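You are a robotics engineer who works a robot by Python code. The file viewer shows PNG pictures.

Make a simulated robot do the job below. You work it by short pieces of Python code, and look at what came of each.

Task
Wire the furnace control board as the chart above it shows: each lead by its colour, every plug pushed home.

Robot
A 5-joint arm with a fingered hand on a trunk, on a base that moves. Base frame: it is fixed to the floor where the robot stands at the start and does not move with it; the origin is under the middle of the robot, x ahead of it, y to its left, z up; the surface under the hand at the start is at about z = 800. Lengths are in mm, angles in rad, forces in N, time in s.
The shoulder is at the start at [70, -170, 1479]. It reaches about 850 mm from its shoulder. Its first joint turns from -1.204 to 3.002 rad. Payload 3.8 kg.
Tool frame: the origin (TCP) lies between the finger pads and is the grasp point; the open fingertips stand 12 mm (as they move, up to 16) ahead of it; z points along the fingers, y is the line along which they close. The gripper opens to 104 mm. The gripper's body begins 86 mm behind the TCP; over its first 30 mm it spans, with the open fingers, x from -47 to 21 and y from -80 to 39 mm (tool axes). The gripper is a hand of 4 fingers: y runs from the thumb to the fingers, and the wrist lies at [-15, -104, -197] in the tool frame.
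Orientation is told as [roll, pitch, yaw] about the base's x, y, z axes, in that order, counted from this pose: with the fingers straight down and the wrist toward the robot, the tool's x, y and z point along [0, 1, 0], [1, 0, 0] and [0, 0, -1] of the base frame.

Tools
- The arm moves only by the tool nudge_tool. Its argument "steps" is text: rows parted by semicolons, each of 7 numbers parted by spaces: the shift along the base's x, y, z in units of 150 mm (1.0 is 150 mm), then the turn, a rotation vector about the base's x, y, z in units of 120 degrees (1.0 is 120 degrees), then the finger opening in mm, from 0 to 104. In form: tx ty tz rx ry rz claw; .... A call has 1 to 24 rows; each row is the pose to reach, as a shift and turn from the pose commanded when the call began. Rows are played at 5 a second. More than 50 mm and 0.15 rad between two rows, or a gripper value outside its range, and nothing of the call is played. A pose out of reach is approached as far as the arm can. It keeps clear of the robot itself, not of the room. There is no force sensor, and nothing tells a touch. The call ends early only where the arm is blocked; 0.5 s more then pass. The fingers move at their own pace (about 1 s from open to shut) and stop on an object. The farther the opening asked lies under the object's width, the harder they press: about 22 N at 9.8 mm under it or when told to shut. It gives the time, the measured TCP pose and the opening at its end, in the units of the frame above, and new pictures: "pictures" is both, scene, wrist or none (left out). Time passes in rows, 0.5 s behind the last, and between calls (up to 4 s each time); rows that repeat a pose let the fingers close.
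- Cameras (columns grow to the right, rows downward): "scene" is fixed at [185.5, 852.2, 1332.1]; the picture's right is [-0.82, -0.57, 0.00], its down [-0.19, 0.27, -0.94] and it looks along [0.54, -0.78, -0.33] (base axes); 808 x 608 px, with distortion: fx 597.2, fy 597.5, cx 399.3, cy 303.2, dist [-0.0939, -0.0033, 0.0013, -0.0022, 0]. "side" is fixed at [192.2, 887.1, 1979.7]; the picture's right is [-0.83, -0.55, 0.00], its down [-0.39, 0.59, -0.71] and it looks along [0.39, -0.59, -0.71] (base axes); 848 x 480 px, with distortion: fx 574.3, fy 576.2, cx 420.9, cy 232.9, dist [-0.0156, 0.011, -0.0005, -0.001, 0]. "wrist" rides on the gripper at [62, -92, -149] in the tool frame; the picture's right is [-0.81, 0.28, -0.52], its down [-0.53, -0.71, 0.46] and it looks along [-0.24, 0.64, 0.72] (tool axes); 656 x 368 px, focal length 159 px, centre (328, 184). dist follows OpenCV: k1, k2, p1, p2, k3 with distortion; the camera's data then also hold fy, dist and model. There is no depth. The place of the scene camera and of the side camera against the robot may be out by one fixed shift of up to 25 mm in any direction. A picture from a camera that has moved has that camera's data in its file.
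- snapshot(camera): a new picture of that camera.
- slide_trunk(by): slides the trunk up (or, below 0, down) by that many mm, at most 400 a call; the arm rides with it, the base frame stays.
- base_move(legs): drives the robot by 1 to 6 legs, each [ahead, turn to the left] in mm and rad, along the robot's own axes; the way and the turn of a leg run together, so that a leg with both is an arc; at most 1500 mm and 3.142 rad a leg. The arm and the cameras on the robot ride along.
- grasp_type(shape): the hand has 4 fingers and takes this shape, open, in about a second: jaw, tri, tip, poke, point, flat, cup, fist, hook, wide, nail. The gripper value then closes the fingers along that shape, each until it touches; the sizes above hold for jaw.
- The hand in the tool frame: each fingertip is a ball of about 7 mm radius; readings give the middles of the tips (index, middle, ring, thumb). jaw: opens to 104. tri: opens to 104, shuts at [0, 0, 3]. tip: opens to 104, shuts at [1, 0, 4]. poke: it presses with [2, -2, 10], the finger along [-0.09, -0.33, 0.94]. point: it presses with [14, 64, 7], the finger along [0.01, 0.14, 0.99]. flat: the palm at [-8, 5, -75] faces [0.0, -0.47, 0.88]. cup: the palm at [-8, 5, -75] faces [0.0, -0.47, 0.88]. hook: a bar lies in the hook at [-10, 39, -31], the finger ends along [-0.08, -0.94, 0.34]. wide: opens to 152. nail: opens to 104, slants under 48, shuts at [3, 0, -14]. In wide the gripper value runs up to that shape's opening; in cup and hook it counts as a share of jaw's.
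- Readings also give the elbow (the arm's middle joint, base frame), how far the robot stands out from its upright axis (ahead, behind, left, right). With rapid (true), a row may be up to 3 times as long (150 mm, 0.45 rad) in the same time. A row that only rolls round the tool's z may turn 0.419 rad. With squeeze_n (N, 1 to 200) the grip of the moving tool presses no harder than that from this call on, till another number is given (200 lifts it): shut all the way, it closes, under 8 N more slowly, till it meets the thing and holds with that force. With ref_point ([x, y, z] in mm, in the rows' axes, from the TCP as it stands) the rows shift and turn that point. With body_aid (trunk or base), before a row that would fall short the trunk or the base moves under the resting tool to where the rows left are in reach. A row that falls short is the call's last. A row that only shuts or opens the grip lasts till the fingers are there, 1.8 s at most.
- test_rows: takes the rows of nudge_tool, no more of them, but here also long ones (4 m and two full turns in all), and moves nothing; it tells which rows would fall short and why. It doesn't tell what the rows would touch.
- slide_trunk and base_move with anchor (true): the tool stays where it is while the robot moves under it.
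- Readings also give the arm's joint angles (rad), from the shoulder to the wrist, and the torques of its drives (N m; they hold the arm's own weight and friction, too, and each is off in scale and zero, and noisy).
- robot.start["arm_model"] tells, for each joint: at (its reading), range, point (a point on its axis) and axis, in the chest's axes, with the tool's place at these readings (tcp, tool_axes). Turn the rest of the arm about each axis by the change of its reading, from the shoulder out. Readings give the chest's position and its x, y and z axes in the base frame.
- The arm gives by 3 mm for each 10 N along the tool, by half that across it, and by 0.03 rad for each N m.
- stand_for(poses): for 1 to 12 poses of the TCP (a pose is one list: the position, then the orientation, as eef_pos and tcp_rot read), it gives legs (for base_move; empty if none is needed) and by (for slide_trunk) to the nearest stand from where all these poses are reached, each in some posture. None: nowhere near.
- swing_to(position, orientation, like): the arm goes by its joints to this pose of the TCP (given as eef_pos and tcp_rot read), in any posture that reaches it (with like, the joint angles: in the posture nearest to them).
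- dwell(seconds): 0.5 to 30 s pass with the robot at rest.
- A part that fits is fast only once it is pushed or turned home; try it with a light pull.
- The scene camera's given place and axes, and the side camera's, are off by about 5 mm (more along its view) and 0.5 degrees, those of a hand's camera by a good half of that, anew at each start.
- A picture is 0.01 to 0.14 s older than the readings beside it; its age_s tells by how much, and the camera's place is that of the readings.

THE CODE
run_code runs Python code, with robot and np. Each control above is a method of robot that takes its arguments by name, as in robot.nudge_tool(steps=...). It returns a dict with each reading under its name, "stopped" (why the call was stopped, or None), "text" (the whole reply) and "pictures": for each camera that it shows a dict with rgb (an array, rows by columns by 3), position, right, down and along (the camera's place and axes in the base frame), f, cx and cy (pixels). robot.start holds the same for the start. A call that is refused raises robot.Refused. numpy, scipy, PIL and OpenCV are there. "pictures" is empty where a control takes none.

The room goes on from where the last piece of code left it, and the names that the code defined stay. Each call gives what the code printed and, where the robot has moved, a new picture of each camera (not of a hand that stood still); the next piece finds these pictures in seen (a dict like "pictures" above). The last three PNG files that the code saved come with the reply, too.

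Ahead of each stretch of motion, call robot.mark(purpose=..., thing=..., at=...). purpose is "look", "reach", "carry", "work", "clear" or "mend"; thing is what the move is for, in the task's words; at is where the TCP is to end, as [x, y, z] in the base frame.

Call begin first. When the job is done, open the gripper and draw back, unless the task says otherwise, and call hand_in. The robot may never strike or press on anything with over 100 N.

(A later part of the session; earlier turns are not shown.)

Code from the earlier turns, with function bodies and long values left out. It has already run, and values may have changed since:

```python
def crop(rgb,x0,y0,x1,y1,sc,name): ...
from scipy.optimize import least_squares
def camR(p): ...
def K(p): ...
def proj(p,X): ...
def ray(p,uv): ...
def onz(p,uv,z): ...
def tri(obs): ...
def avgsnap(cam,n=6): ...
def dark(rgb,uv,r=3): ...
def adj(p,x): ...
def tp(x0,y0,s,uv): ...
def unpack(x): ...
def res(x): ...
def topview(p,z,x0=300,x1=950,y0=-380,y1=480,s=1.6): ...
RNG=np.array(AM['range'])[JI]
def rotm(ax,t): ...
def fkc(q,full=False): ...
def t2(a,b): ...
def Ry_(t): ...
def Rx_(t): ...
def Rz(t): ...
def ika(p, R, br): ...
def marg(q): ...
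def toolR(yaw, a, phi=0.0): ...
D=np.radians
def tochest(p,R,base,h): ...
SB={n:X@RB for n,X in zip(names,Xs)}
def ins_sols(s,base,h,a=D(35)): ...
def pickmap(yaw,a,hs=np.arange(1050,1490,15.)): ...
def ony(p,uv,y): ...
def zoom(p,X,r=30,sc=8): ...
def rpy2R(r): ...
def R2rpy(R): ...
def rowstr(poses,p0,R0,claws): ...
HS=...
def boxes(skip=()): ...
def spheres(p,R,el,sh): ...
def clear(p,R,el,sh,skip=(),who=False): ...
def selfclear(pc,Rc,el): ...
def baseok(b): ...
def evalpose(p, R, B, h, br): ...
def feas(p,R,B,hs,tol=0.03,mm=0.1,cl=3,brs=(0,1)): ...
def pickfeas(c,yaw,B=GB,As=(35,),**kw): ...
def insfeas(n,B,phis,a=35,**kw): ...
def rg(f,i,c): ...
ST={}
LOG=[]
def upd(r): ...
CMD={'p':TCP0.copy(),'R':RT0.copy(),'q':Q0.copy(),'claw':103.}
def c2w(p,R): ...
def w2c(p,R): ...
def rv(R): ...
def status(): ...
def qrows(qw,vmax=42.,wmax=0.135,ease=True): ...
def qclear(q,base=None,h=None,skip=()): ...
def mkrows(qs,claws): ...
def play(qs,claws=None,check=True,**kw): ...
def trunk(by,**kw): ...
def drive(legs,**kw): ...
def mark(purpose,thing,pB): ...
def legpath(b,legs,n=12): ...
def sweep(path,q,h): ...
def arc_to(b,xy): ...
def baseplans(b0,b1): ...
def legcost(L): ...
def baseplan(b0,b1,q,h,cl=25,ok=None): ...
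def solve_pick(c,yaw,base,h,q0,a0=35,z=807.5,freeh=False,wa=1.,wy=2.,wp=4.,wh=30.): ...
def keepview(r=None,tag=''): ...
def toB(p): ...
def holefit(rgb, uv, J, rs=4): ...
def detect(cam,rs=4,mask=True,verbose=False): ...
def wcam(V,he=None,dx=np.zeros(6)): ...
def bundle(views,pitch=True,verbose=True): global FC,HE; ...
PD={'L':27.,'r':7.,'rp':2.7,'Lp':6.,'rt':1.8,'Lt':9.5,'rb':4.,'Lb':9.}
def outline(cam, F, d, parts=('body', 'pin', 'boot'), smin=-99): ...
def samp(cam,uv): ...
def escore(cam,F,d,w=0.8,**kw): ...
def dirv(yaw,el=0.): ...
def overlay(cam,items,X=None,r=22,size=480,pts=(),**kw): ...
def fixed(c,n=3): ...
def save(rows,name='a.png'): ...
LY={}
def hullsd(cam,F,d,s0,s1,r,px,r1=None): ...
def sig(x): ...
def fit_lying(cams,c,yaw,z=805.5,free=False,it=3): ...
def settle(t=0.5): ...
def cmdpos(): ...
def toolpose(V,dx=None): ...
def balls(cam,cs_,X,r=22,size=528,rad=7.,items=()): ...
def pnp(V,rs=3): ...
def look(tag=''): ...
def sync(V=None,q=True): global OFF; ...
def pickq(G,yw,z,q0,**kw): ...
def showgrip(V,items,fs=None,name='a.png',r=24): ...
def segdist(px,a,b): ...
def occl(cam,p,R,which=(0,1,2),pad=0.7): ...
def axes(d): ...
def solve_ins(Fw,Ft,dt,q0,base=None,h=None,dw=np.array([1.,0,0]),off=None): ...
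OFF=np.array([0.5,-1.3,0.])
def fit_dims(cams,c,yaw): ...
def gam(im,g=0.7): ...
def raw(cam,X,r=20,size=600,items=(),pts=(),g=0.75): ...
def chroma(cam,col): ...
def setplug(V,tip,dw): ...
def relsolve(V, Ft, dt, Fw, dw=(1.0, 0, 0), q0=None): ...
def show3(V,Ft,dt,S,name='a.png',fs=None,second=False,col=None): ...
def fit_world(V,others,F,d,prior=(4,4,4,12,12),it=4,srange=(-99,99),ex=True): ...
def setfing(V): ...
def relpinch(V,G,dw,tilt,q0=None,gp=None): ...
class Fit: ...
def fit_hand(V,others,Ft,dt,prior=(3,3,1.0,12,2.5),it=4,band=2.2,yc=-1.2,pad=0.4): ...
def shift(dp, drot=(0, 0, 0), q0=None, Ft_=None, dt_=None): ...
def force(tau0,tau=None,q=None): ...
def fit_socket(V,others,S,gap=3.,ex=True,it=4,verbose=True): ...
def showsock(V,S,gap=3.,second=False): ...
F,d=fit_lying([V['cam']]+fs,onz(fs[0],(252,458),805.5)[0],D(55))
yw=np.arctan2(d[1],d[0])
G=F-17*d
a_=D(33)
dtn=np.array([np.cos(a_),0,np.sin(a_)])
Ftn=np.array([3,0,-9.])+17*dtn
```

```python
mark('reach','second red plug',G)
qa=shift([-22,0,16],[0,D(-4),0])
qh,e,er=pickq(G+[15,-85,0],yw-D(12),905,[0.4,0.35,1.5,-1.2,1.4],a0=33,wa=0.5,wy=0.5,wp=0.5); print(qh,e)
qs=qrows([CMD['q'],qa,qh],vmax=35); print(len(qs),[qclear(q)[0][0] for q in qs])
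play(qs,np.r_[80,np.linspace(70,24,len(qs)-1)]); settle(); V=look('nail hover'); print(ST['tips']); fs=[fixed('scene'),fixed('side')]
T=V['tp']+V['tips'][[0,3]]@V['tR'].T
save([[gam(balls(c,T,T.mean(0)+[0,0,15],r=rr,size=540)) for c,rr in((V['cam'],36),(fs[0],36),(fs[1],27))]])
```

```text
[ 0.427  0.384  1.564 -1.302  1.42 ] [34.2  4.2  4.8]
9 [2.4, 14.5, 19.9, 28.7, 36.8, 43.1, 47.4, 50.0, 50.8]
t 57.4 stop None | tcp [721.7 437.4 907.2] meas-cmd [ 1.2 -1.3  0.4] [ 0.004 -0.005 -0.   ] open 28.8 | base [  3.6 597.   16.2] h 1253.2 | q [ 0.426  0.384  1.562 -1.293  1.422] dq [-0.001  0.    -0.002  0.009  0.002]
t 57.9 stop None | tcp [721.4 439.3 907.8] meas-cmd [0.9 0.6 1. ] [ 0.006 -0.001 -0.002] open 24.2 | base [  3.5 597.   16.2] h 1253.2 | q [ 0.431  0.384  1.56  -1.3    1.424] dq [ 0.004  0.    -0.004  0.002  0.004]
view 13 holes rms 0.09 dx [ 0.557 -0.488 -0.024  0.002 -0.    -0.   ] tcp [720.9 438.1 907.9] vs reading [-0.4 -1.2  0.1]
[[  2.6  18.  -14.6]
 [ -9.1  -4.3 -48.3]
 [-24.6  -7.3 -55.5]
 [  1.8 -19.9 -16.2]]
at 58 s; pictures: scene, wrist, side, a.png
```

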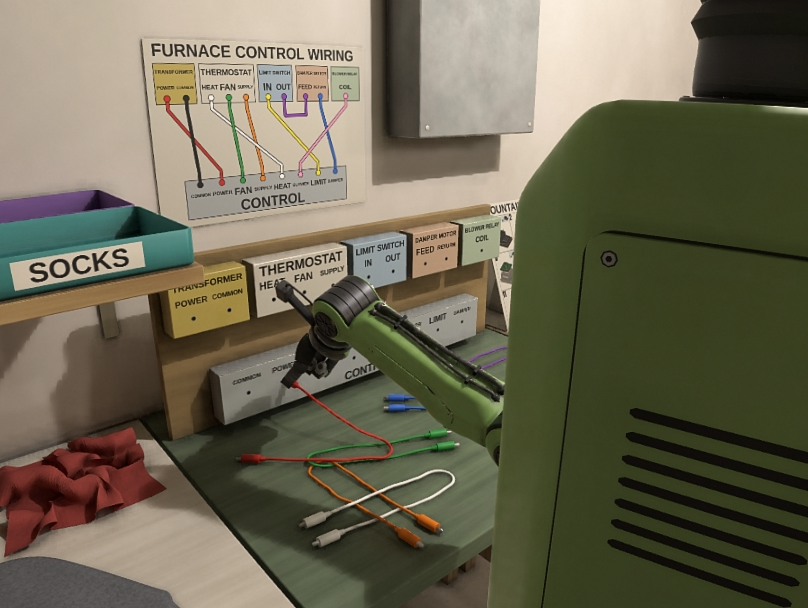

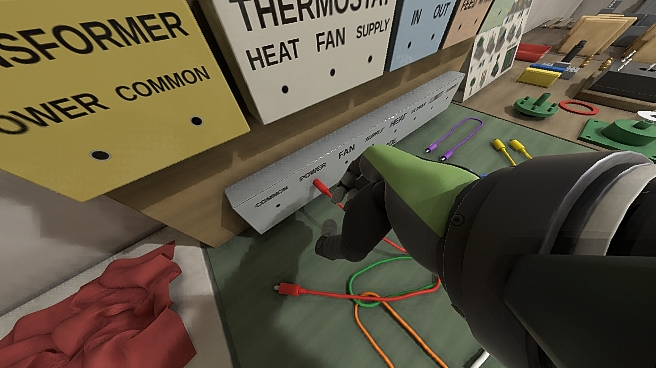

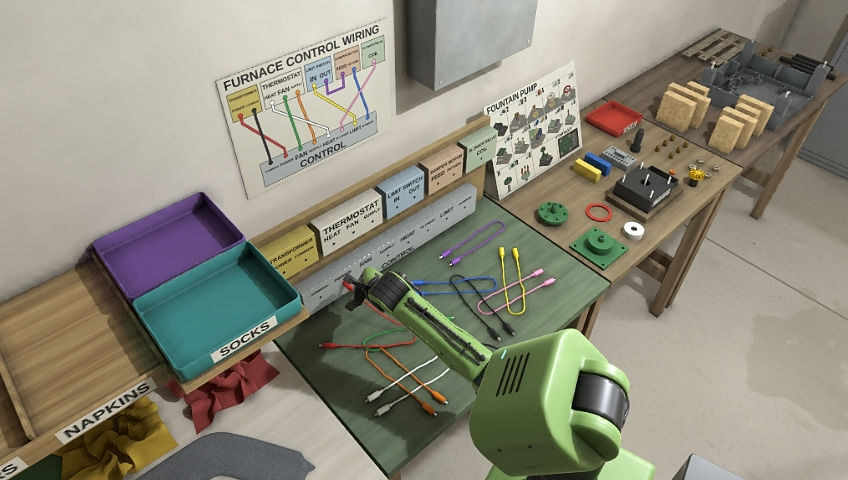

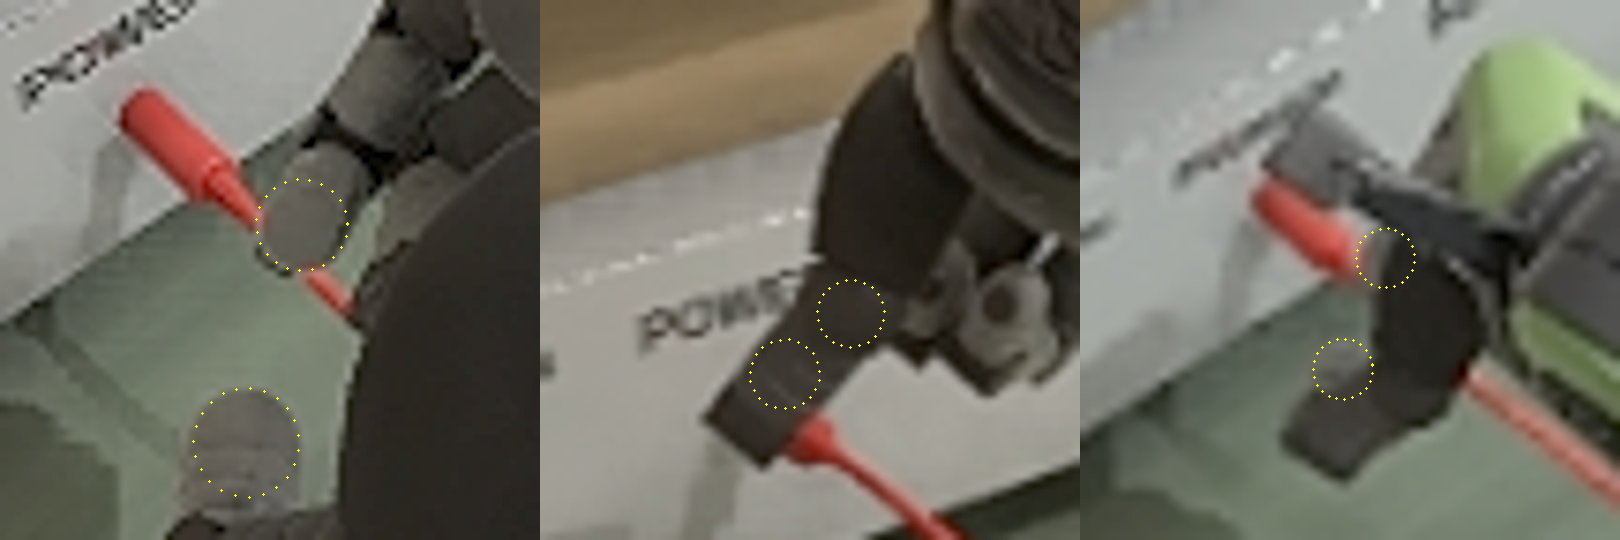

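```python
GP=np.array([0.6,-0.6,3.6])
a_=D(33); dtn=np.array([np.cos(a_),0,np.sin(a_)]); Ftn=GP+17*dtn
for dd in(0,-60):
  for t in(6,10,14,18):
    b=legpath(ST['base'],[[dd,D(t)]])[-1]
    q,h,e,er=solve_pick(G,yw,b,ST['h'],[0.4,0.27,1.4,-1,1.17],z=807,freeh=True,a0=22,wh=60); qi,ph,er2=solve_ins(SB['T_POWER'],Ftn,dtn,[0.9,0,1.2,-1.6,2.1],b,h)
    print(dd,t,q,round(h),e,qclear(q,b,h)[0],'|',qi,ph,er2,qclear(qi,b,h,skip=('upper',))[0])
```

```text
0 6 [ 0.617  0.4    1.825 -1.756  1.207] 1020 [28.4  2.5  0.6] (-71.3, 38, 'table') | [ 1.412  0.302  1.041 -1.997  2.032] 41.5 9.91 (29.5, 29, 'shelf')
0 10 [ 0.559  0.485  1.817 -1.782  1.262] 1043 [24.2  0.8  0.2] (-69.7, 38, 'table') | [ 1.299  0.391  1.172 -1.997  2.018] 38.1 16.53 (19.2, 29, 'shelf')
0 14 [ 0.341  0.547  1.73  -1.566  1.414] 1143 [22.3  0.1  0. ] (10.4, 38, 'table') | [ 1.024  0.477  1.359 -1.997  2.063] 31.1 2.51 (-5.1, 29, 'shelf')
0 18 [ 0.193  0.596  1.621 -1.373  1.552] 1215 [22.  0.  0.] (16.2, 0, 'table') | [ 0.83   0.554  1.409 -1.924  2.119] 25.3 0.0 (-24.8, 29, 'shelf')
-60 6 [ 0.724  0.357  1.582 -1.56   1.184] 1020 [31.9  4.2  0.9] (-43.9, 37, 'table') | [ 1.637  0.278  0.504 -1.684  2.067] 46.1 0.0 (43.8, 29, 'shelf')
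-60 10 [ 0.708  0.442  1.601 -1.635  1.221] 1020 [28.6  2.6  0.6] (-47.0, 38, 'table') | [ 1.572  0.356  0.656 -1.776  2.057] 44.8 0.0 (39.7, 29, 'shelf')
-60 14 [ 0.641  0.52   1.594 -1.651  1.276] 1048 [24.7  1.   0.3] (-36.6, 38, 'table') | [ 1.442  0.437  0.837 -1.844  2.048] 41.4 0.0 (28.6, 29, 'shelf')
-60 18 [ 0.461  0.573  1.512 -1.483  1.405] 1139 [22.3  0.2  0.1] (16.2, 0, 'table') | [ 1.169  0.516  1.04  -1.826  2.07 ] 33.9 0.0 (3.8, 29, 'shelf')
at 58 s; pictures: none, as the robot has not moved
```

```python
for t in(19,20,21,22):
    b=legpath(ST['base'],[[0,D(t)]])[-1]; q,h,e,er=solve_pick(G,yw,b,ST['h'],[0.2,0.6,1.6,-1.3,1.5],z=807,a0=22); print(t,q,e)
t=D(20.5); b=legpath(ST['base'],[[0,t]])[-1]
qh,h,e,er=solve_pick(G,yw,b,ST['h'],q,z=895,a0=24,wa=.3,wy=.3,wp=.3); print(qh,e)
qs=qrows([CMD['q'],qh]); c,tp_=sweep(legpath(ST['base'],[[0,t]]),qh,ST['h']); print([qclear(q)[0][0] for q in qs],c.min())
mark('reach','second red plug',G)
r=robot.grasp_type(shape='tip'); upd(r); CMD['claw']=104.
play(qs,np.linspace(80,26,len(qs))); drive([[0,t]]); V=look('hover red2'); sync(V); print(OFF); fs=[fixed('scene'),fixed('side')]
F,d=fit_lying([V['cam']],F-14*d,yw); print(F-14*d,np.degrees(np.arctan2(d[1],d[0])))
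save([[raw(c,F-12*d,r=rr,size=400,items=[(F,d)]) for c,rr in((V['cam'],28),(fs[0],18),(fs[1],14))]],'b.png')
```

```text
19 [ 0.144  0.591  1.536 -1.236  1.587] [22.9  1.3  0.6]
20 [ 0.131  0.61   1.541 -1.252  1.614] [22.4  0.6  0.3]
21 [ 0.115  0.629  1.547 -1.267  1.643] [22.  -0.1 -0. ]
22 [ 0.098  0.648  1.553 -1.279  1.676] [21.7 -0.8 -0.4]
[ 0.154  0.702  1.768 -1.504  1.654] [23.5 -2.2 -4. ]
[53.5, 70.1, 98.6, 99.1, 100.7, 102.4] 31.42466756947597
t 60.6 stop None | tcp [635.9 281.4 898.3] meas-cmd [ 0.6 -0.1  0.4] [ 0.004 -0.004  0.001] open 28.8 | base [  3.9 597.2  16.2] h 1253.2 | q [ 0.152  0.703  1.77  -1.501  1.658] dq [-0.002  0.001  0.002  0.003  0.004]
t 62.2 stop None | tcp [706.1 523.2 897.3] meas-cmd [ 0.3 -0.5 -0.7] [ 0.003 -0.002 -0.001] open 28.3 | base [  3.6 596.6  36.9] h 1253.2 | q [ 0.155  0.702  1.766 -1.501  1.656] dq [ 0.001  0.    -0.002  0.003  0.002]
view 10 holes rms 0.09 dx [ 0.208 -0.075 -0.015  0.002  0.001  0.   ] tcp [705.7 523.7 898.4] vs reading [-0.5  0.5  1.1]
[-0.982  0.061  0.243]
[710.096 526.267 805.5  ] 45.746461627220285
at 62 s; pictures: scene, wrist, side, b.png
```

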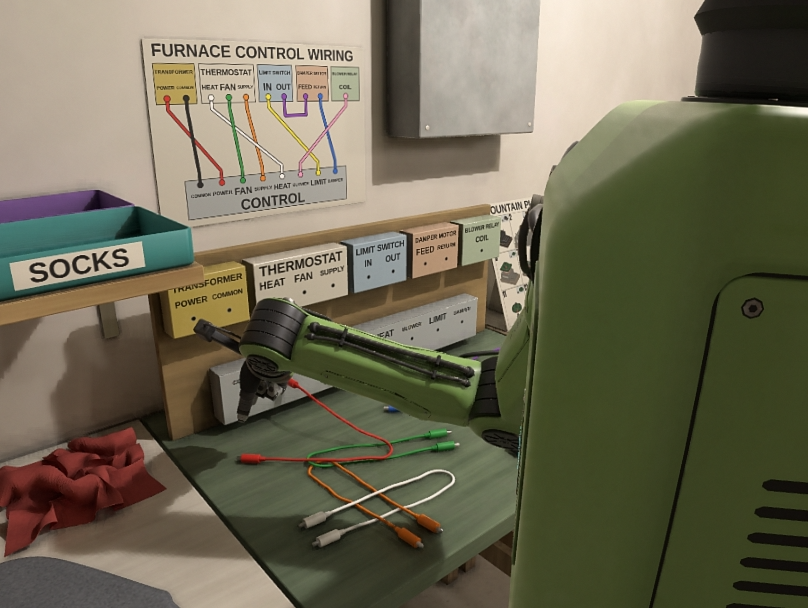

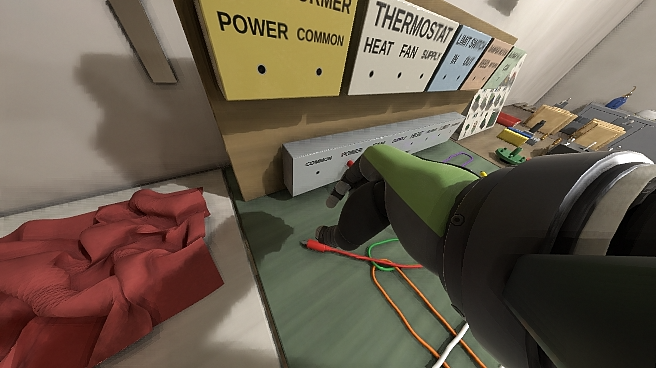

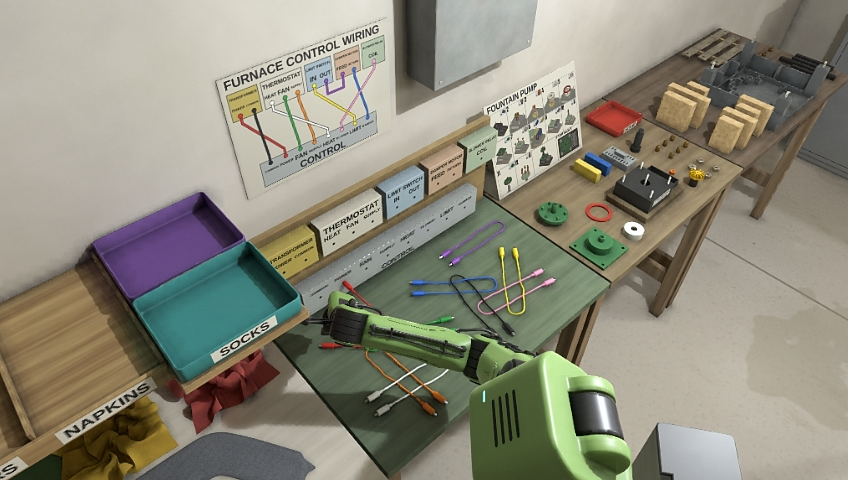

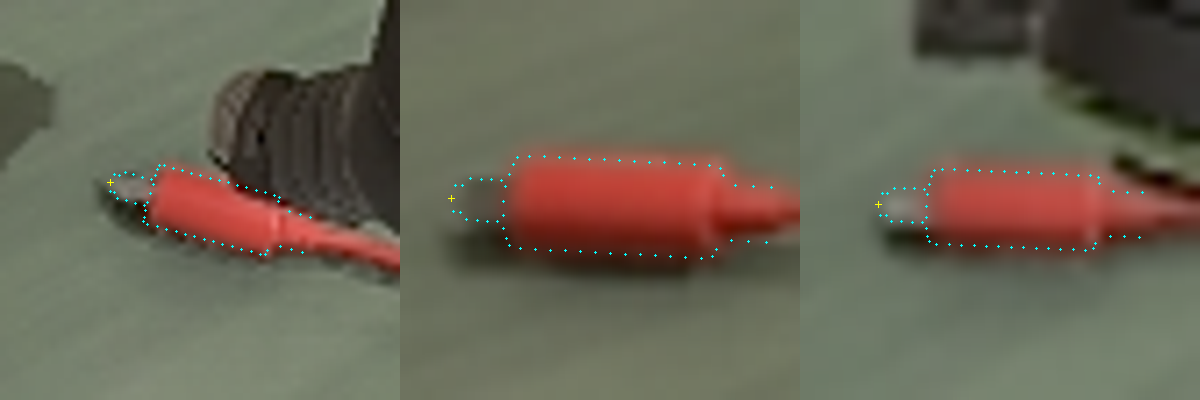

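```python
def solve_pick(c,yaw,base,h,q0,a0=35,z=807.5,freeh=False,wa=1.,wy=2.,wp=4.,wh=30.,ph0=-1.5):
    Rb=Rz(base[2])
    def f(x):
        p,R=fkc(x[:5]); hh=h+(x[5] if freeh else 0); p=np.array([base[0],base[1],hh])+Rb@p; R=Rb@R
        y=R[:,1]; ph=np.arcsin(y[2]); yw=np.arctan2(y[0],-y[1]); d=np.array([np.cos(yw),np.sin(yw),0]); n=np.cross(y,d); n*=np.sign(n[2]); a=np.arctan2(d@R[:,2],d@R[:,0])
        f.o=(np.degrees([a,(yw-yaw+np.pi)%(2*np.pi)-np.pi,-ph]),hh)
        return np.r_[(p+R@GP-[c[0],c[1],z])*20,(f.o[0]-[a0,0,ph0])*[wa,wy,wp],x[5]/wh]
    s=least_squares(f,np.r_[np.clip(q0,RNG[:,0]+.03,RNG[:,1]-.03),0],bounds=(np.r_[RNG[:,0]+.02,1019-h],np.r_[RNG[:,1]-.02,1487-h])); r=f(s.x)
    return s.x[:5],f.o[1],f.o[0].round(1),round(float(np.linalg.norm(r[:3])/20),2)
F,d=fit_lying([V['cam']]+fs,F-14*d,yw); LY['red2']=(F,d); yw=np.arctan2(d[1],d[0]); G=F-17*d; print(G,np.degrees(yw))
qq=[pickq(G,yw,z,CMD['q'],a0=22) for z in(872,842,820,810,805.5)]; print(qq[-1])
play([q[0] for q in qq],26); V=look('at red2'); print(LOG[-1]['joint torques'],(V['tp']+V['tips'][[0,3]]@V['tR'].T).round(1))
play([CMD['q']],0,squeeze_n=4); settle(); V=look('grip red2'); print(LOG[-1]['joint torques'],(V['tp']+V['tips'][[0,3]]@V['tR'].T).round(1),V['tips'][[0,3]]); setfing(V); fs=[fixed('scene'),fixed('side')]
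Ft,dt=fit_hand(V,fs[:1],V['tR'].T@(F-V['tp']),V['tR'].T@d); print(V['tp']+V['tR']@Ft,V['tR']@dt)
showgrip(V,[(V['tp']+V['tR']@Ft,V['tR']@dt)],fs[:1],r=26)
```

```text
[707.833 523.583 805.5  ] 45.6077802146753
(array([ 0.106,  0.628,  1.542, -1.212,  1.608]), array([22.5,  0.8, -1.1]), 0.0)
t 63.7 stop None | tcp [706.9 524.5 813.7] meas-cmd [-0.9  3.2  4. ] [ 0.004 -0.003  0.003] open 28.0 | base [  3.2 596.7  36.8] h 1253.8 | q [ 0.106  0.627  1.553 -1.218  1.611] dq [ 0.    -0.001  0.011 -0.006  0.003]
view 7 holes rms 0.09 dx [-0.296  0.03  -0.389  0.001  0.     0.   ] tcp [705.2 524.5 812.9] vs reading [-1.7 -0.1 -0.8]
[5.06, 7.92, -0.17, 2.51, -0.06, 0.25, -0.03] [[721.4 512.2 810.2]
 [692.  538.1 811. ]]
t 65.4 stop None | tcp [705.9 524.6 813.3] meas-cmd [-1.7  2.7  3.5] [ 0.005 -0.002  0.004] open 8.1 | base [  2.8 597.1  36.8] h 1253.6 | q [ 0.108  0.625  1.555 -1.222  1.607] dq [ 0.002 -0.003  0.013 -0.01  -0.001]
t 65.9 stop None | tcp [706.  524.7 813.3] meas-cmd [-1.6  3.   3.5] [ 0.005 -0.002  0.004] open 8.0 | base [  2.8 597.1  36.8] h 1253.7 | q [ 0.108  0.625  1.555 -1.222  1.607] dq [ 0.002 -0.003  0.013 -0.01  -0.001]
view 7 holes rms 0.11 dx [-0.017 -0.05   0.142 -0.001  0.     0.   ] tcp [704.3 526.6 813.1] vs reading [-1.7  1.9 -0.2]
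[4.5, 10.79, -0.01, 1.69, -0.01, -0.05, -0.09] [[712.4 522.4 810.5]
 [694.3 538.  810.4]] [[  1.3   8.7   3.5]
 [  0.4 -15.2   2.8]]
in hand: moved [ 0.1 -0.7 -6.5 -0.4 -2.7] sd [0.3 0.7 0.5 2.2 1.9] | s=-15 pt [-0.4 -2.   7.3] tilt 22.5 skew -1.7
[714.646 540.859 806.207] [0.665 0.747 0.006]
at 66 s; pictures: scene, wrist, side, a.png
```

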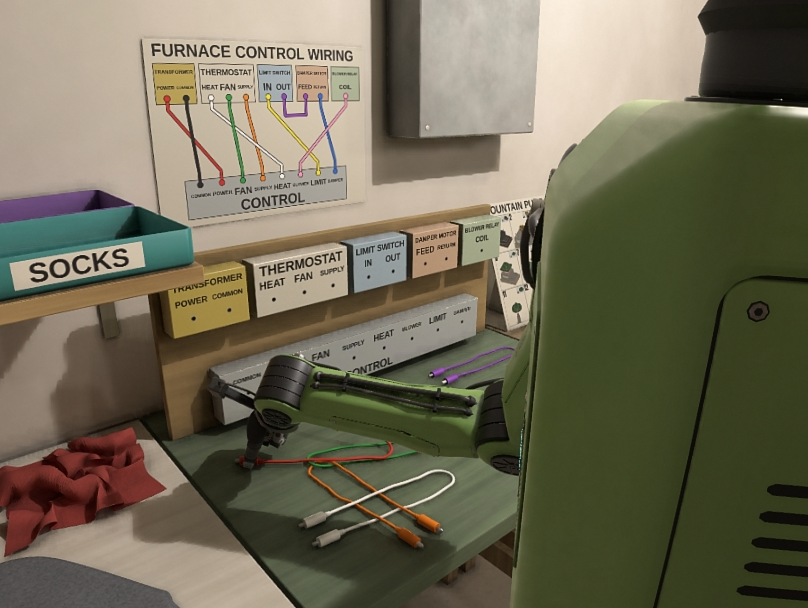

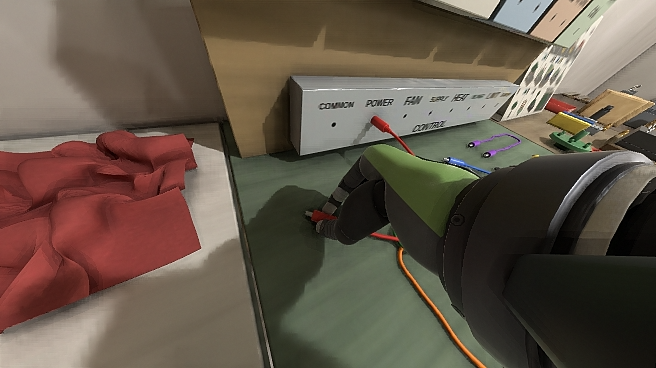

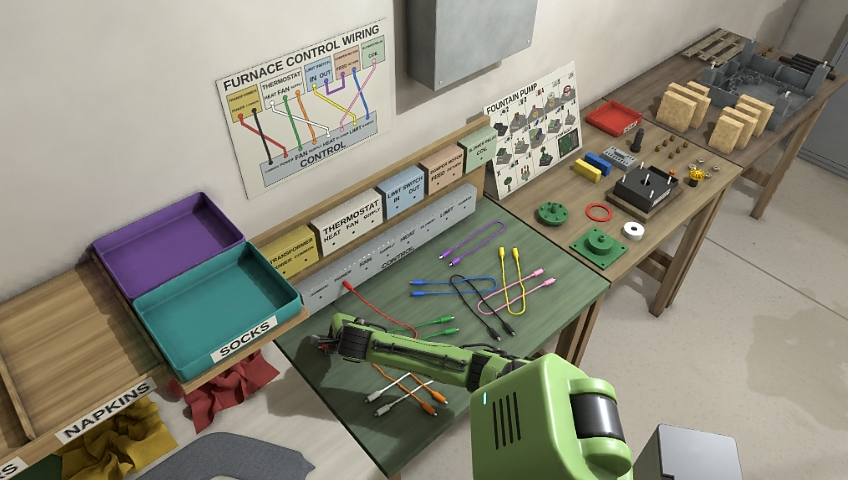

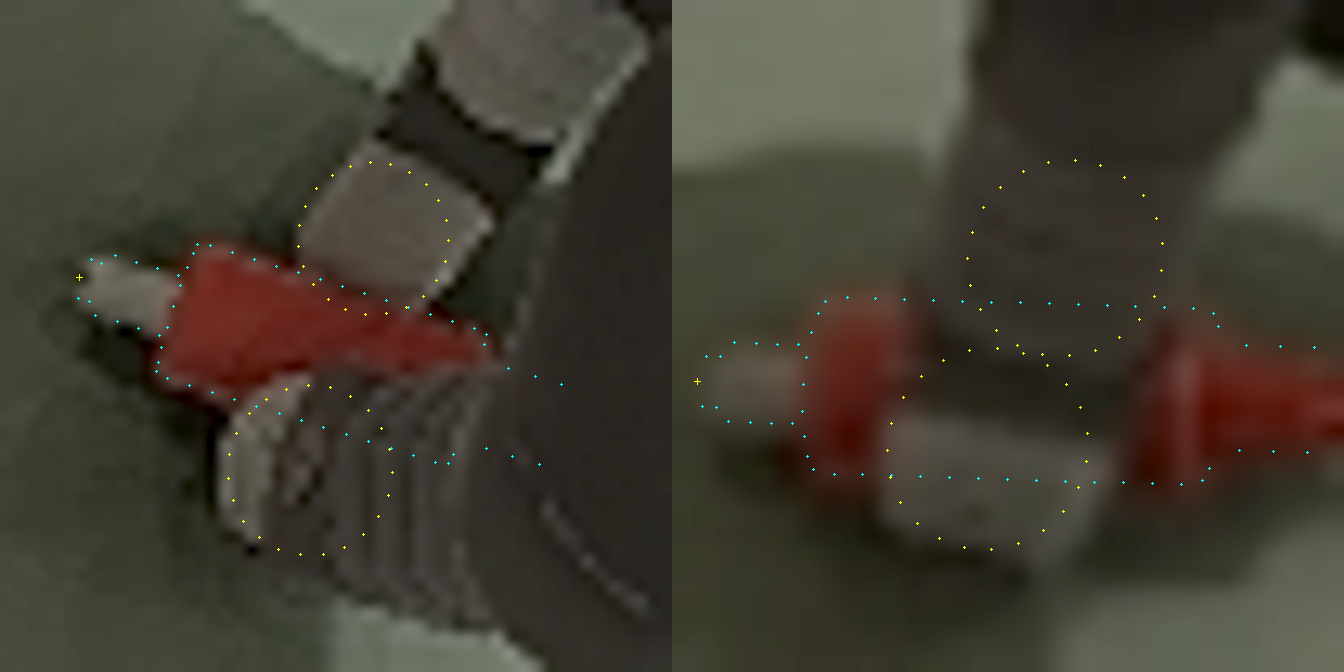

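```python
Gc=V['tp']+V['tR']@GP; print(Gc,OFF)
qq=[];q=CMD['q']
for a0,z in((22.5,809),(27,809.3),(32,809.2),(37,809),(42,808.6),(45,808.3)):
    q,e,er=pickq(Gc+[1.0,-0.5,0],yw,z,q,a0=a0,wa=5,wy=0.2,wp=4); qq.append(q); print(q,e,qclear(q)[0])
```

```text
[705.228 528.359 809.959] [-0.982  0.061  0.243]
[ 0.104  0.627  1.556 -1.209  1.59 ] [22.5  2.1 -1.5] (17.5, 5, 'table')
[ 0.056  0.645  1.576 -1.131  1.674] [27.   1.8 -1.5] (17.1, 5, 'table')
[ 0.001  0.669  1.587 -1.021  1.758] [32.   2.6 -1.5] (16.1, 5, 'table')
[-0.054  0.696  1.585 -0.888  1.833] [37.   4.5 -1.5] (14.9, 5, 'table')
[-0.104  0.723  1.563 -0.73   1.898] [42.   7.3 -1.5] (10.8, 15, 'table')
[-0.128  0.737  1.54  -0.625  1.932] [45.   9.3 -1.5] (8.1, 15, 'table')
at 66 s; pictures: none, as the robot has not moved
```

```python
mark('carry','second red plug to TRANSFORMER POWER',SB['T_POWER']-[37,0,0])
play(qq); V=look('rocked red2'); print(LOG[-1]['joint torques'],(V['tp']+V['tips'][[0,3]]@V['tR'].T).round(1),V['tips'][[0,3]]); setfing(V); fs=[fixed('scene'),fixed('side')]
a_=D(38); dt=np.array([np.cos(a_),0,np.sin(a_)]); Ft,dt=fit_hand(V,fs[:1],np.array([0,-1.5,5])+16*dt,dt); print(V['tp']+V['tR']@Ft,V['tR']@dt)
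def depth(Ft,dt):
    c=np.array([0.7,0,3.5]); e1,_=axes(dt); v=c-Ft; return 'pinch at s=%.1f, plug axis %.1f mm beyond the tips'%(v@dt,-(v@e1))
print(depth(Ft,dt)); showgrip(V,[(V['tp']+V['tR']@Ft,V['tR']@dt)],fs[:1],r=26)
```

```text
t 67.5 stop None | tcp [705.6 525.2 812.6] meas-cmd [-1.5  0.2  2. ] [ 0.005 -0.001  0.002] open 7.8 | base [  3.6 596.9  36.8] h 1253.6 | q [-0.131  0.738  1.545 -0.625  1.936] dq [-0.003  0.001  0.005  0.     0.004]
view 7 holes rms 0.10 dx [-0.456 -0.733 -0.134  0.001  0.     0.001] tcp [704.1 525.9 811.9] vs reading [-1.5  0.7 -0.7]
[2.81, 12.37, -0.16, 2.06, -0.02, 0.1, -0.11] [[713.2 523.7 810.6]
 [695.  535.7 810.1]] [[  1.3   8.7   3.5]
 [  1.  -13.1   3.1]]
in hand: moved [-0.5  1.2 -0.4  6.9  2. ] sd [0.3 1.  0.6 3.7 2.3] | s=-15 pt [-0.3 -1.9  6.2] tilt 44.8 skew 2.0
[713.962 542.335 807.36 ] [0.6   0.8   0.009]
pinch at s=-16.1, plug axis 2.6 mm beyond the tips
at 67 s; pictures: scene, wrist, side, a.png
```

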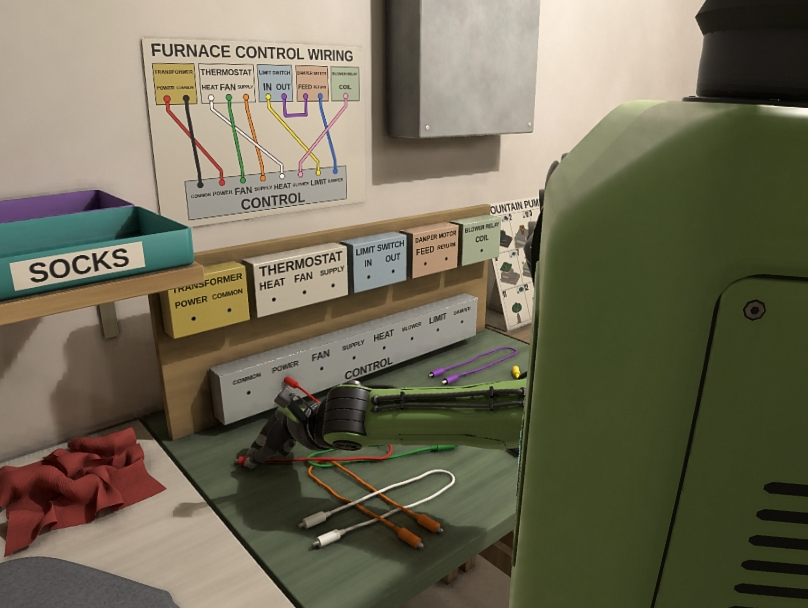

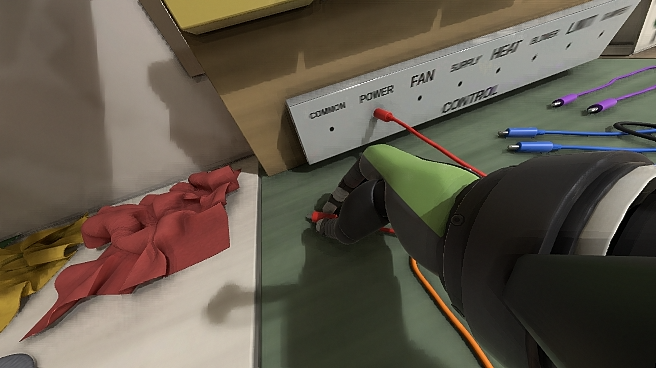

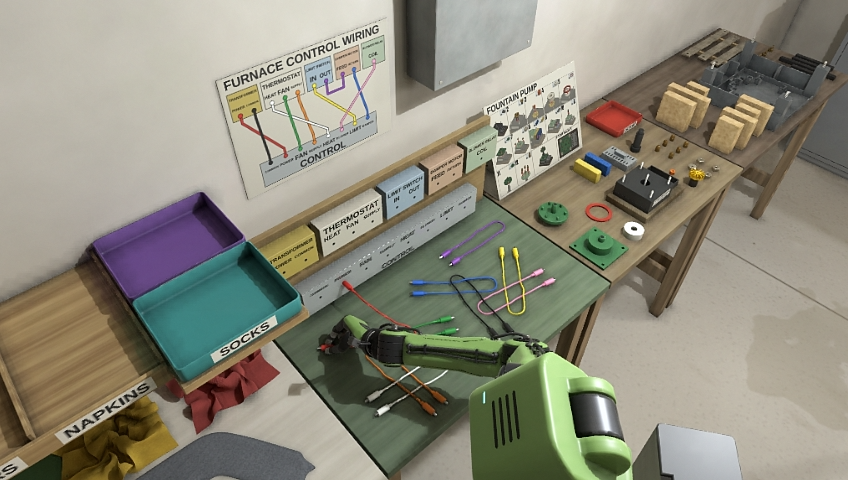

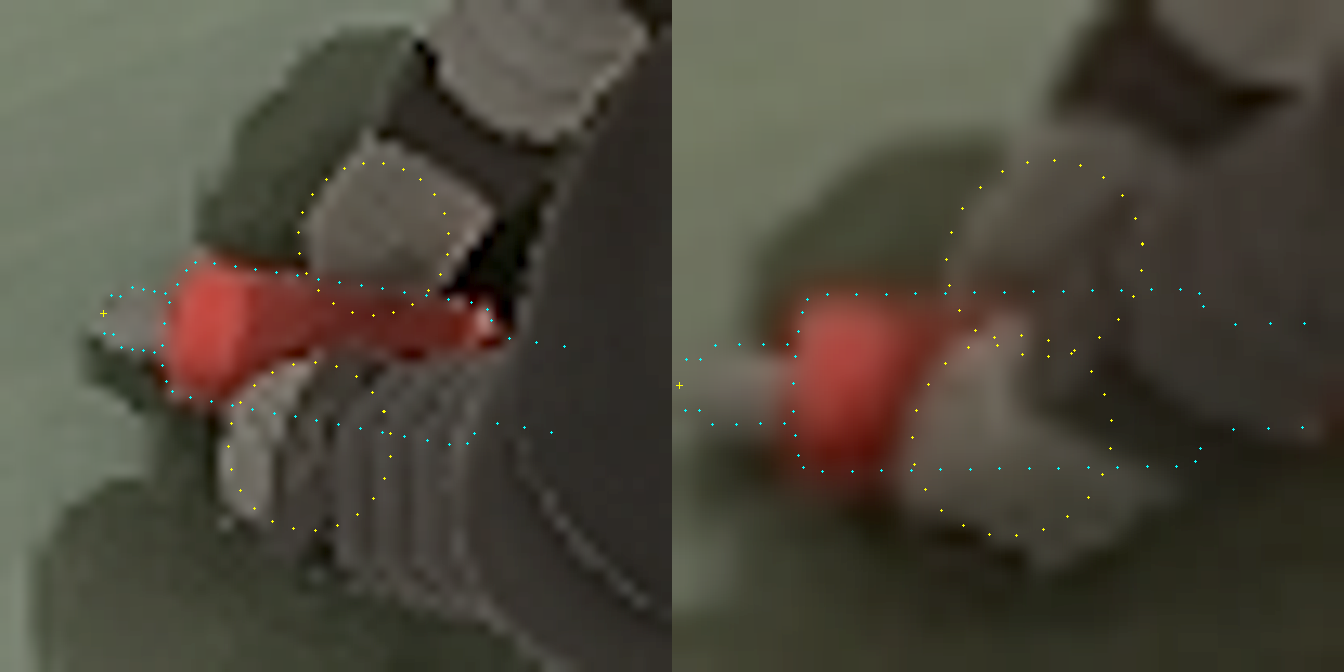

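```python
S=SB['T_POWER']; Ft=Ft-0.6*axes(dt)[0]*np.sign(axes(dt)[0][0])*0+np.array([-0.4,0,0.4]); a_=D(43); dt=np.array([np.cos(a_),0,np.sin(a_)]); Ft=np.array([-0.6,-1.7,6.3])+15*dt
for t in(-10,-14,-18,-22):
    b=legpath(ST['base'],[[0,D(t)]])[-1]; qi,ph,er2=solve_ins(S,Ft,dt,[0.9,0,1.2,-1.6,2.1],b,ST['h']); print(t,qi,ph,er2,qclear(qi,b,ST['h'],skip=('upper',))[0],qclear(qi,b,ST['h'])[0])
```

```text
-10 [ 0.74   0.397  1.449 -1.698  2.303] 36.0 0.0 (-0.8, 29, 'shelf') (-0.8, 29, 'shelf')
-14 [ 0.78   0.31   1.402 -1.66   2.288] 39.6 0.0 (10.2, 29, 'shelf') (10.2, 29, 'shelf')
-18 [ 0.817  0.226  1.35  -1.621  2.274] 43.0 0.0 (20.2, 29, 'shelf') (17.2, 0, 'upper')
-22 [ 0.852  0.144  1.291 -1.579  2.261] 46.0 0.0 (29.2, 29, 'shelf') (17.2, 0, 'upper')
at 67 s; pictures: none, as the robot has not moved
```

```python
t=D(-20); b=legpath(ST['base'],[[0,t]])[-1]
ql=[pickq(Gc,yw+D(9),z,CMD['q'],a0=45,wa=1,wy=0.3,wp=1)[0] for z in(816,835)]
qm,ph,er=solve_ins(np.array([715,430,915.]),Ft,dt,[0.6,0.4,1.4,-1.3,2.0],b,ST['h'],dw=dirv(D(18))); print(qm,ph,er,c2w(*fkc(qm))[0],qclear(qm))
qs=np.vstack([ql[0],qrows([ql[0],ql[1],qm],vmax=36)]); c,tp_=sweep(legpath(ST['base'],[[0,t]]),qm,ST['h']); print([qclear(q)[0][0] for q in qs],c.min())
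```

```text
[ 0.343  0.435  1.705 -1.426  1.89 ] 16.8 0.0 [716.43  669.411 919.903] ((-8.7, 29, 'shelf'), 178)
[15.8, 34.1, 36.3, 45.6, 59.6, 50.0, 32.2, 15.4, -1.7, -8.7] -8.7096456090716
at 67 s; pictures: none, as the robot has not moved
```

```python
qm,ph,er=solve_ins(np.array([700,350,880.]),Ft,dt,[0.6,0.4,1.4,-1.3,2.0],b,ST['h'],dw=dirv(D(24))); print(qm,ph,er,c2w(*fkc(qm))[0],qclear(qm))
qs=np.vstack([ql[0],qrows([ql[0],ql[1],qm],vmax=36)]); c,tp_=sweep(legpath(ST['base'],[[0,t]]),qm,ST['h']); cl=[qclear(q)[0][0] for q in qs]; print(cl,c.min())
if min(cl)>10 and c.min()>15:
    play(qs); drive([[0,t]]); V=look('carry red2'); sync(V); setfing(V); fs=[fixed('scene'),fixed('side')]
    Ft,dt=fit_hand(V,fs,Ft,dt); print(depth(Ft,dt),OFF); fs=show3(V,Ft,dt,S,fs=fs)
```

```text
[ 0.141  0.616  1.68  -1.135  1.863] 3.7 0.0 [730.539 588.567 885.47 ] ((43.2, 30, 'shelf'), 208)
[15.8, 34.7, 42.8, 57.5, 51.8, 43.2] 43.22894312482123
t 69.1 stop None | tcp [732.  587.7 886.2] meas-cmd [ 1.5 -0.5  1.6] [-0.003 -0.003 -0.001] open 5.4 | base [  3.9 596.8  36.8] h 1253.5 | q [ 0.147  0.616  1.677 -1.14   1.855] dq [ 0.006 -0.    -0.003 -0.005 -0.008]
t 70.8 stop None | tcp [686.5 344.7 887. ] meas-cmd [1.5 1.  2.3] [-0.003 -0.001  0.002] open 6.4 | base [  3.8 597.   17.1] h 1253.5 | q [ 0.148  0.614  1.677 -1.138  1.855] dq [ 0.007 -0.002 -0.003 -0.003 -0.008]
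view 14 holes rms 0.10 dx [-0.252 -1.586 -0.566  0.     0.001  0.   ] tcp [685.7 343.9 886.5] vs reading [-0.8 -0.8 -0.5]
in hand: moved [  1.7   1.8   0.6 -12.1   0.8] sd [0.3 0.4 0.3 1.5 1.1] | s=-15 pt [-0.7 -1.1  8.8] tilt 31.1 skew 0.8
pinch at s=-16.5, plug axis 5.2 mm beyond the tips [-0.834 -0.488  0.484]
pin tip - hole [ -90.89 -195.52 -128.62] dir [0.901 0.382 0.205] tips [[0.8, 9.0, 5.0], [1.4, -13.4, 2.7]] torque [ 7.58 11.97  3.89  0.56  0.03]
at 71 s; pictures: scene, wrist, side, a.png
```

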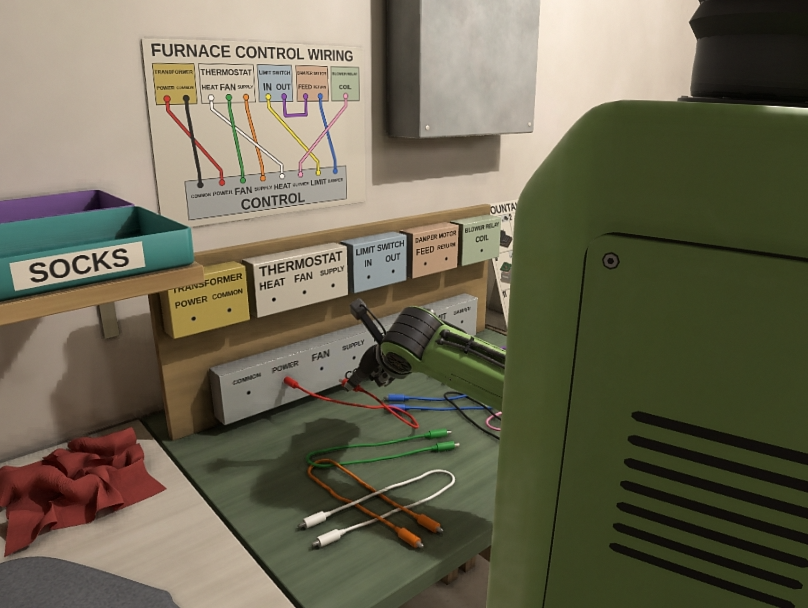

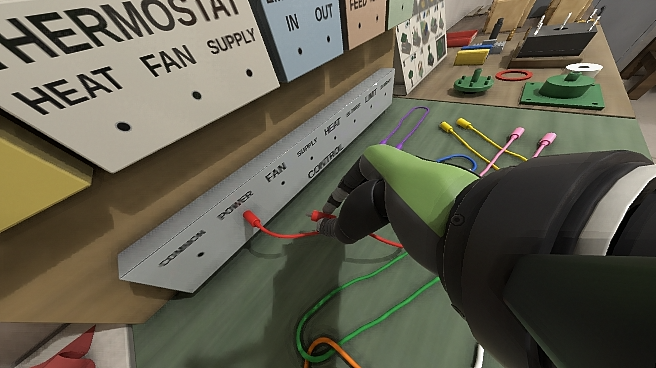

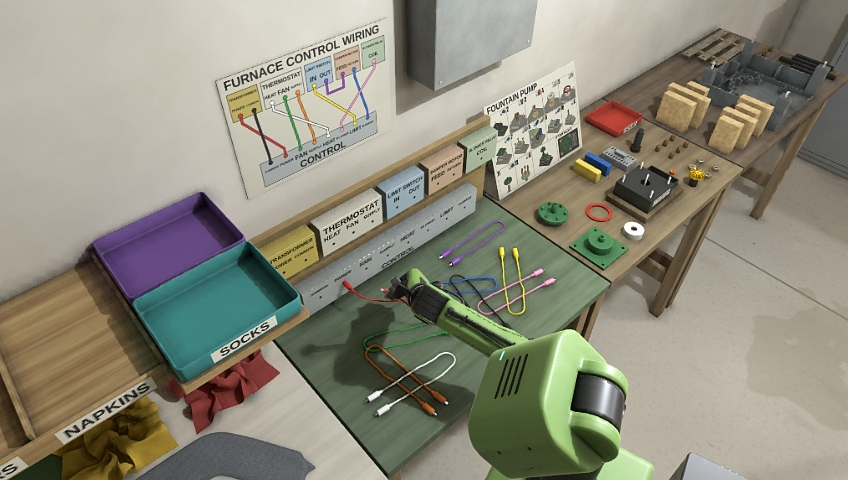

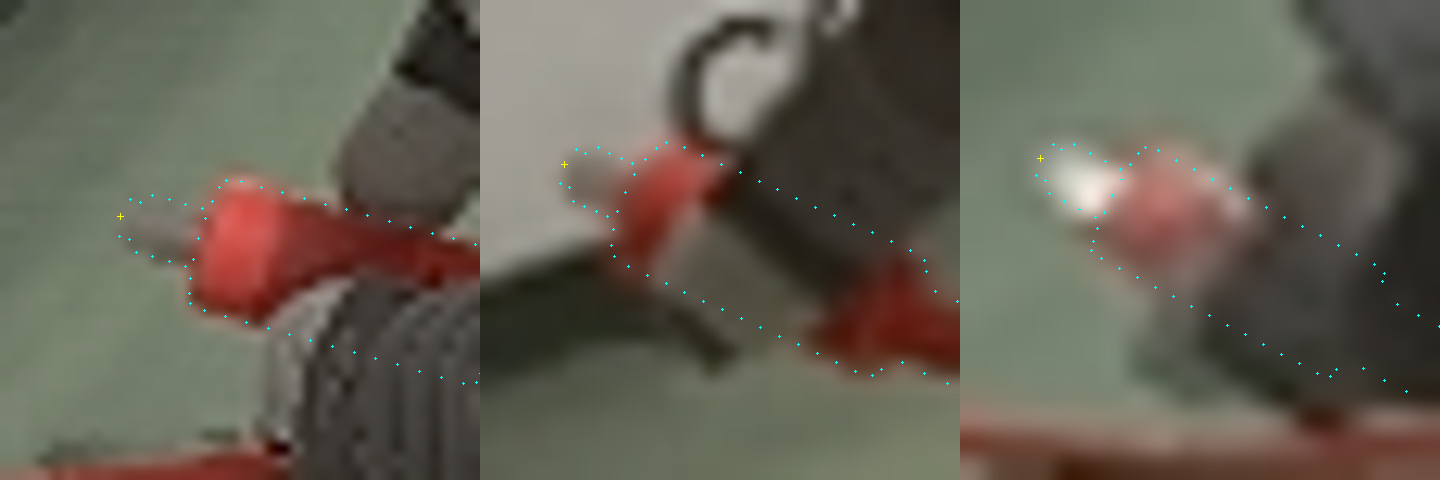

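```python
Gd=np.array([735,520,0.])
q,e,er=pickq(Gd,D(55),812,[0.45,0.25,1.2,-.9,1.1],a0=28,wa=4,wy=0.1,ph0=0); yd=D(55+e[1]); print(q,e)
kw=dict(a0=29,wa=2,wy=0.5,ph0=0)
qd=[pickq(Gd,yd,z,q,**kw)[0] for z in(850,828,817,812)]
qs=np.vstack([qrows([CMD['q'],pickq(Gd+[-22,-60,0],yd-D(10),885,q,a0=33,wa=.5,wy=.5,wp=.5)[0],qd[0]],vmax=36),qd[1:]]); cl=[qclear(q)[0][0] for q in qs]; print(cl)
mark('mend','second red plug',[735,520,812])
if min(cl)>10:
    play(qs); play([CMD['q']],30); 
    qh=pickq(Gd,yd,845,q,**kw)[0]; play([qd[1],qh]); r=robot.grasp_type(shape='nail'); upd(r); CMD['claw']=104.
    V=look('laid red2'); sync(V); fs=[fixed('scene'),fixed('side')]; print(OFF)
    F,d=fit_lying([V['cam']]+fs[:1],Gd+3*dirv(yd),yd); print(F-14*d,np.degrees(np.arctan2(d[1],d[0])))
    save([[raw(c,F-12*d,r=rr,size=400,items=[(F,d)]) for c,rr in((V['cam'],28),(fs[0],18),(fs[1],14))]],'b.png')
```

```text
[ 0.464  0.236  1.234 -0.945  1.023] [28.   1.7  0. ]
[86.0, 68.6, 52.6, 46.9, 44.8, 38.2, 33.0, 32.7, 24.9, 19.9]
t 73.3 stop None | tcp [734.4 516.7 812.7] meas-cmd [-0.4 -1.9 -1.9] [ 0.002 -0.004 -0.001] open 5.1 | base [  3.5 596.7  17.1] h 1253.6 | q [ 0.456  0.239  1.237 -0.927  1.045] dq [-0.001  0.002 -0.003  0.006  0.002]
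t 74.8 stop None | tcp [734.8 517.2 812.7] meas-cmd [-0.2 -1.4 -1.6] [ 0.002 -0.004 -0.001] open 32.0 | base [  3.8 596.7  17.1] h 1253.5 | q [ 0.454  0.239  1.236 -0.925  1.045] dq [-0.003  0.002 -0.004  0.008  0.002]
t 75.7 stop None | tcp [736.3 517.4 846.9] meas-cmd [ 1.4 -0.8 -0.4] [-0.002 -0.004  0.004] open 31.1 | base [  3.7 596.6  17.1] h 1253.5 | q [ 0.469  0.246  1.33  -1.035  1.051] dq [ 0.003 -0.001 -0.01   0.011 -0.003]
view 9 holes rms 0.10 dx [-0.984 -0.319  0.821 -0.001 -0.001 -0.   ] tcp [735.6 518.9 846.2] vs reading [ 0.   0.1 -0. ]
[-0.982  0.086  0.391]
[736.156 521.953 805.5  ] 52.904024945998174
at 82 s; pictures: scene, wrist, side, b.png
```

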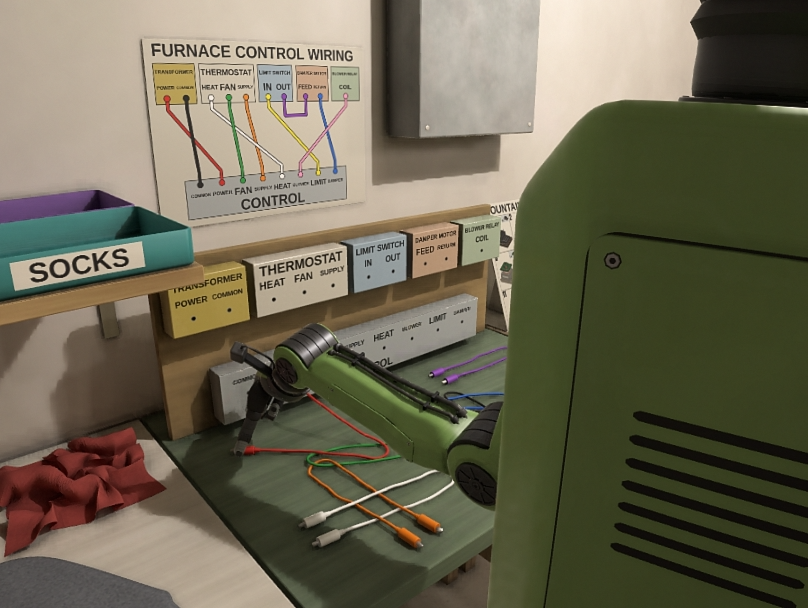

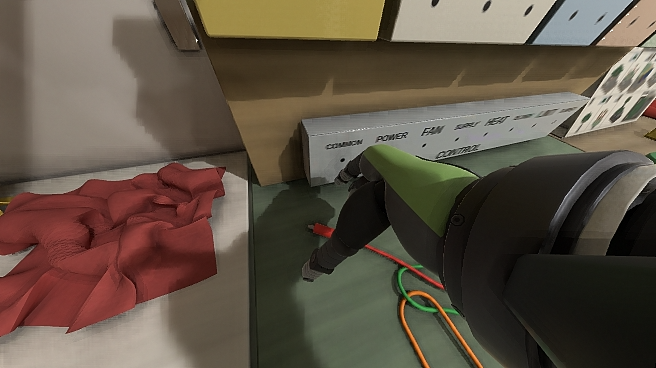

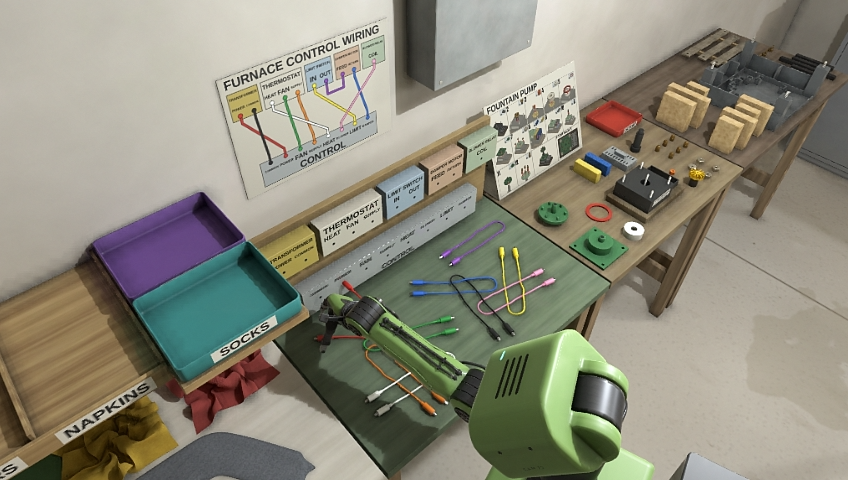

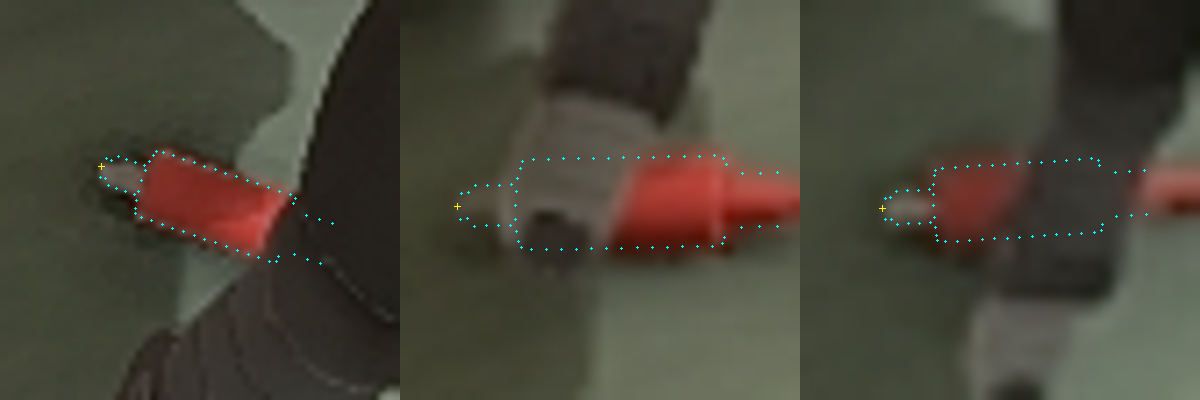

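```python
HS_tip=HS.copy(); HS_nail=HS.copy()
HS_nail[:8]=[[4,33,-20,8],[6,38,-32,8],[9,42,-44,9],[11,39,-60,9],[13,35,-75,11],[1,-37,-22,8.5],[0,-38,-38,9],[0,-38,-54,10]]
HS=HS_nail; GP=np.array([2.3,-0.9,-15.3])
LY['red2']=(F,d); yw=np.arctan2(d[1],d[0]); G=F-17*d
kw=dict(a0=27,wa=2,wy=0.7,ph0=-1.5)
qq=[pickq(G,yw,z,CMD['q'],**kw) for z in(852,845,838,830,820,813,809.5)]; print(qq[-1],qclear(qq[-1][0]))
mark('reach','second red plug',G+[0,0,-10])
play([q[0] for q in qq],23,squeeze_n=200); V=look('nail at red2'); print(LOG[-1]['joint torques'],(V['tp']+V['tips'][[0,3]]@V['tR'].T).round(1),V['tips'][[0,3]]); fs=[fixed('scene'),fixed('side')]
showgrip(V,[(F,d)],fs[:1],r=32)
```

```text
(array([ 0.475,  0.223,  1.143, -0.845,  0.973]), array([27.5,  6.3, -1.3]), 0.0) ((5.1, 5, 'table'), 153)
t 84.8 stop None | tcp [736.5 523.8 795.8] meas-cmd [-2.4  0.6  1.4] [ 0.001  0.007 -0.004] open 23.2 | base [  3.7 596.6  17.1] h 1253.5 | q [ 0.471  0.222  1.159 -0.86   0.979] dq [-0.004 -0.001  0.016 -0.015  0.006]
view 6 holes rms 0.11 dx [ 1.155  0.302  0.101  0.001 -0.     0.001] tcp [736.  523.9 795.8] vs reading [-0.5  0.2  0. ]
[10.36, 3.91, -0.16, 4.88, -0.06, 0.87, 0.05] [[748.3 511.9 811.1]
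 [716.5 528.7 810.8]] [[  3.4  17.  -15.1]
 [  1.8 -18.9 -16.3]]
at 85 s; pictures: scene, wrist, side, a.png
```

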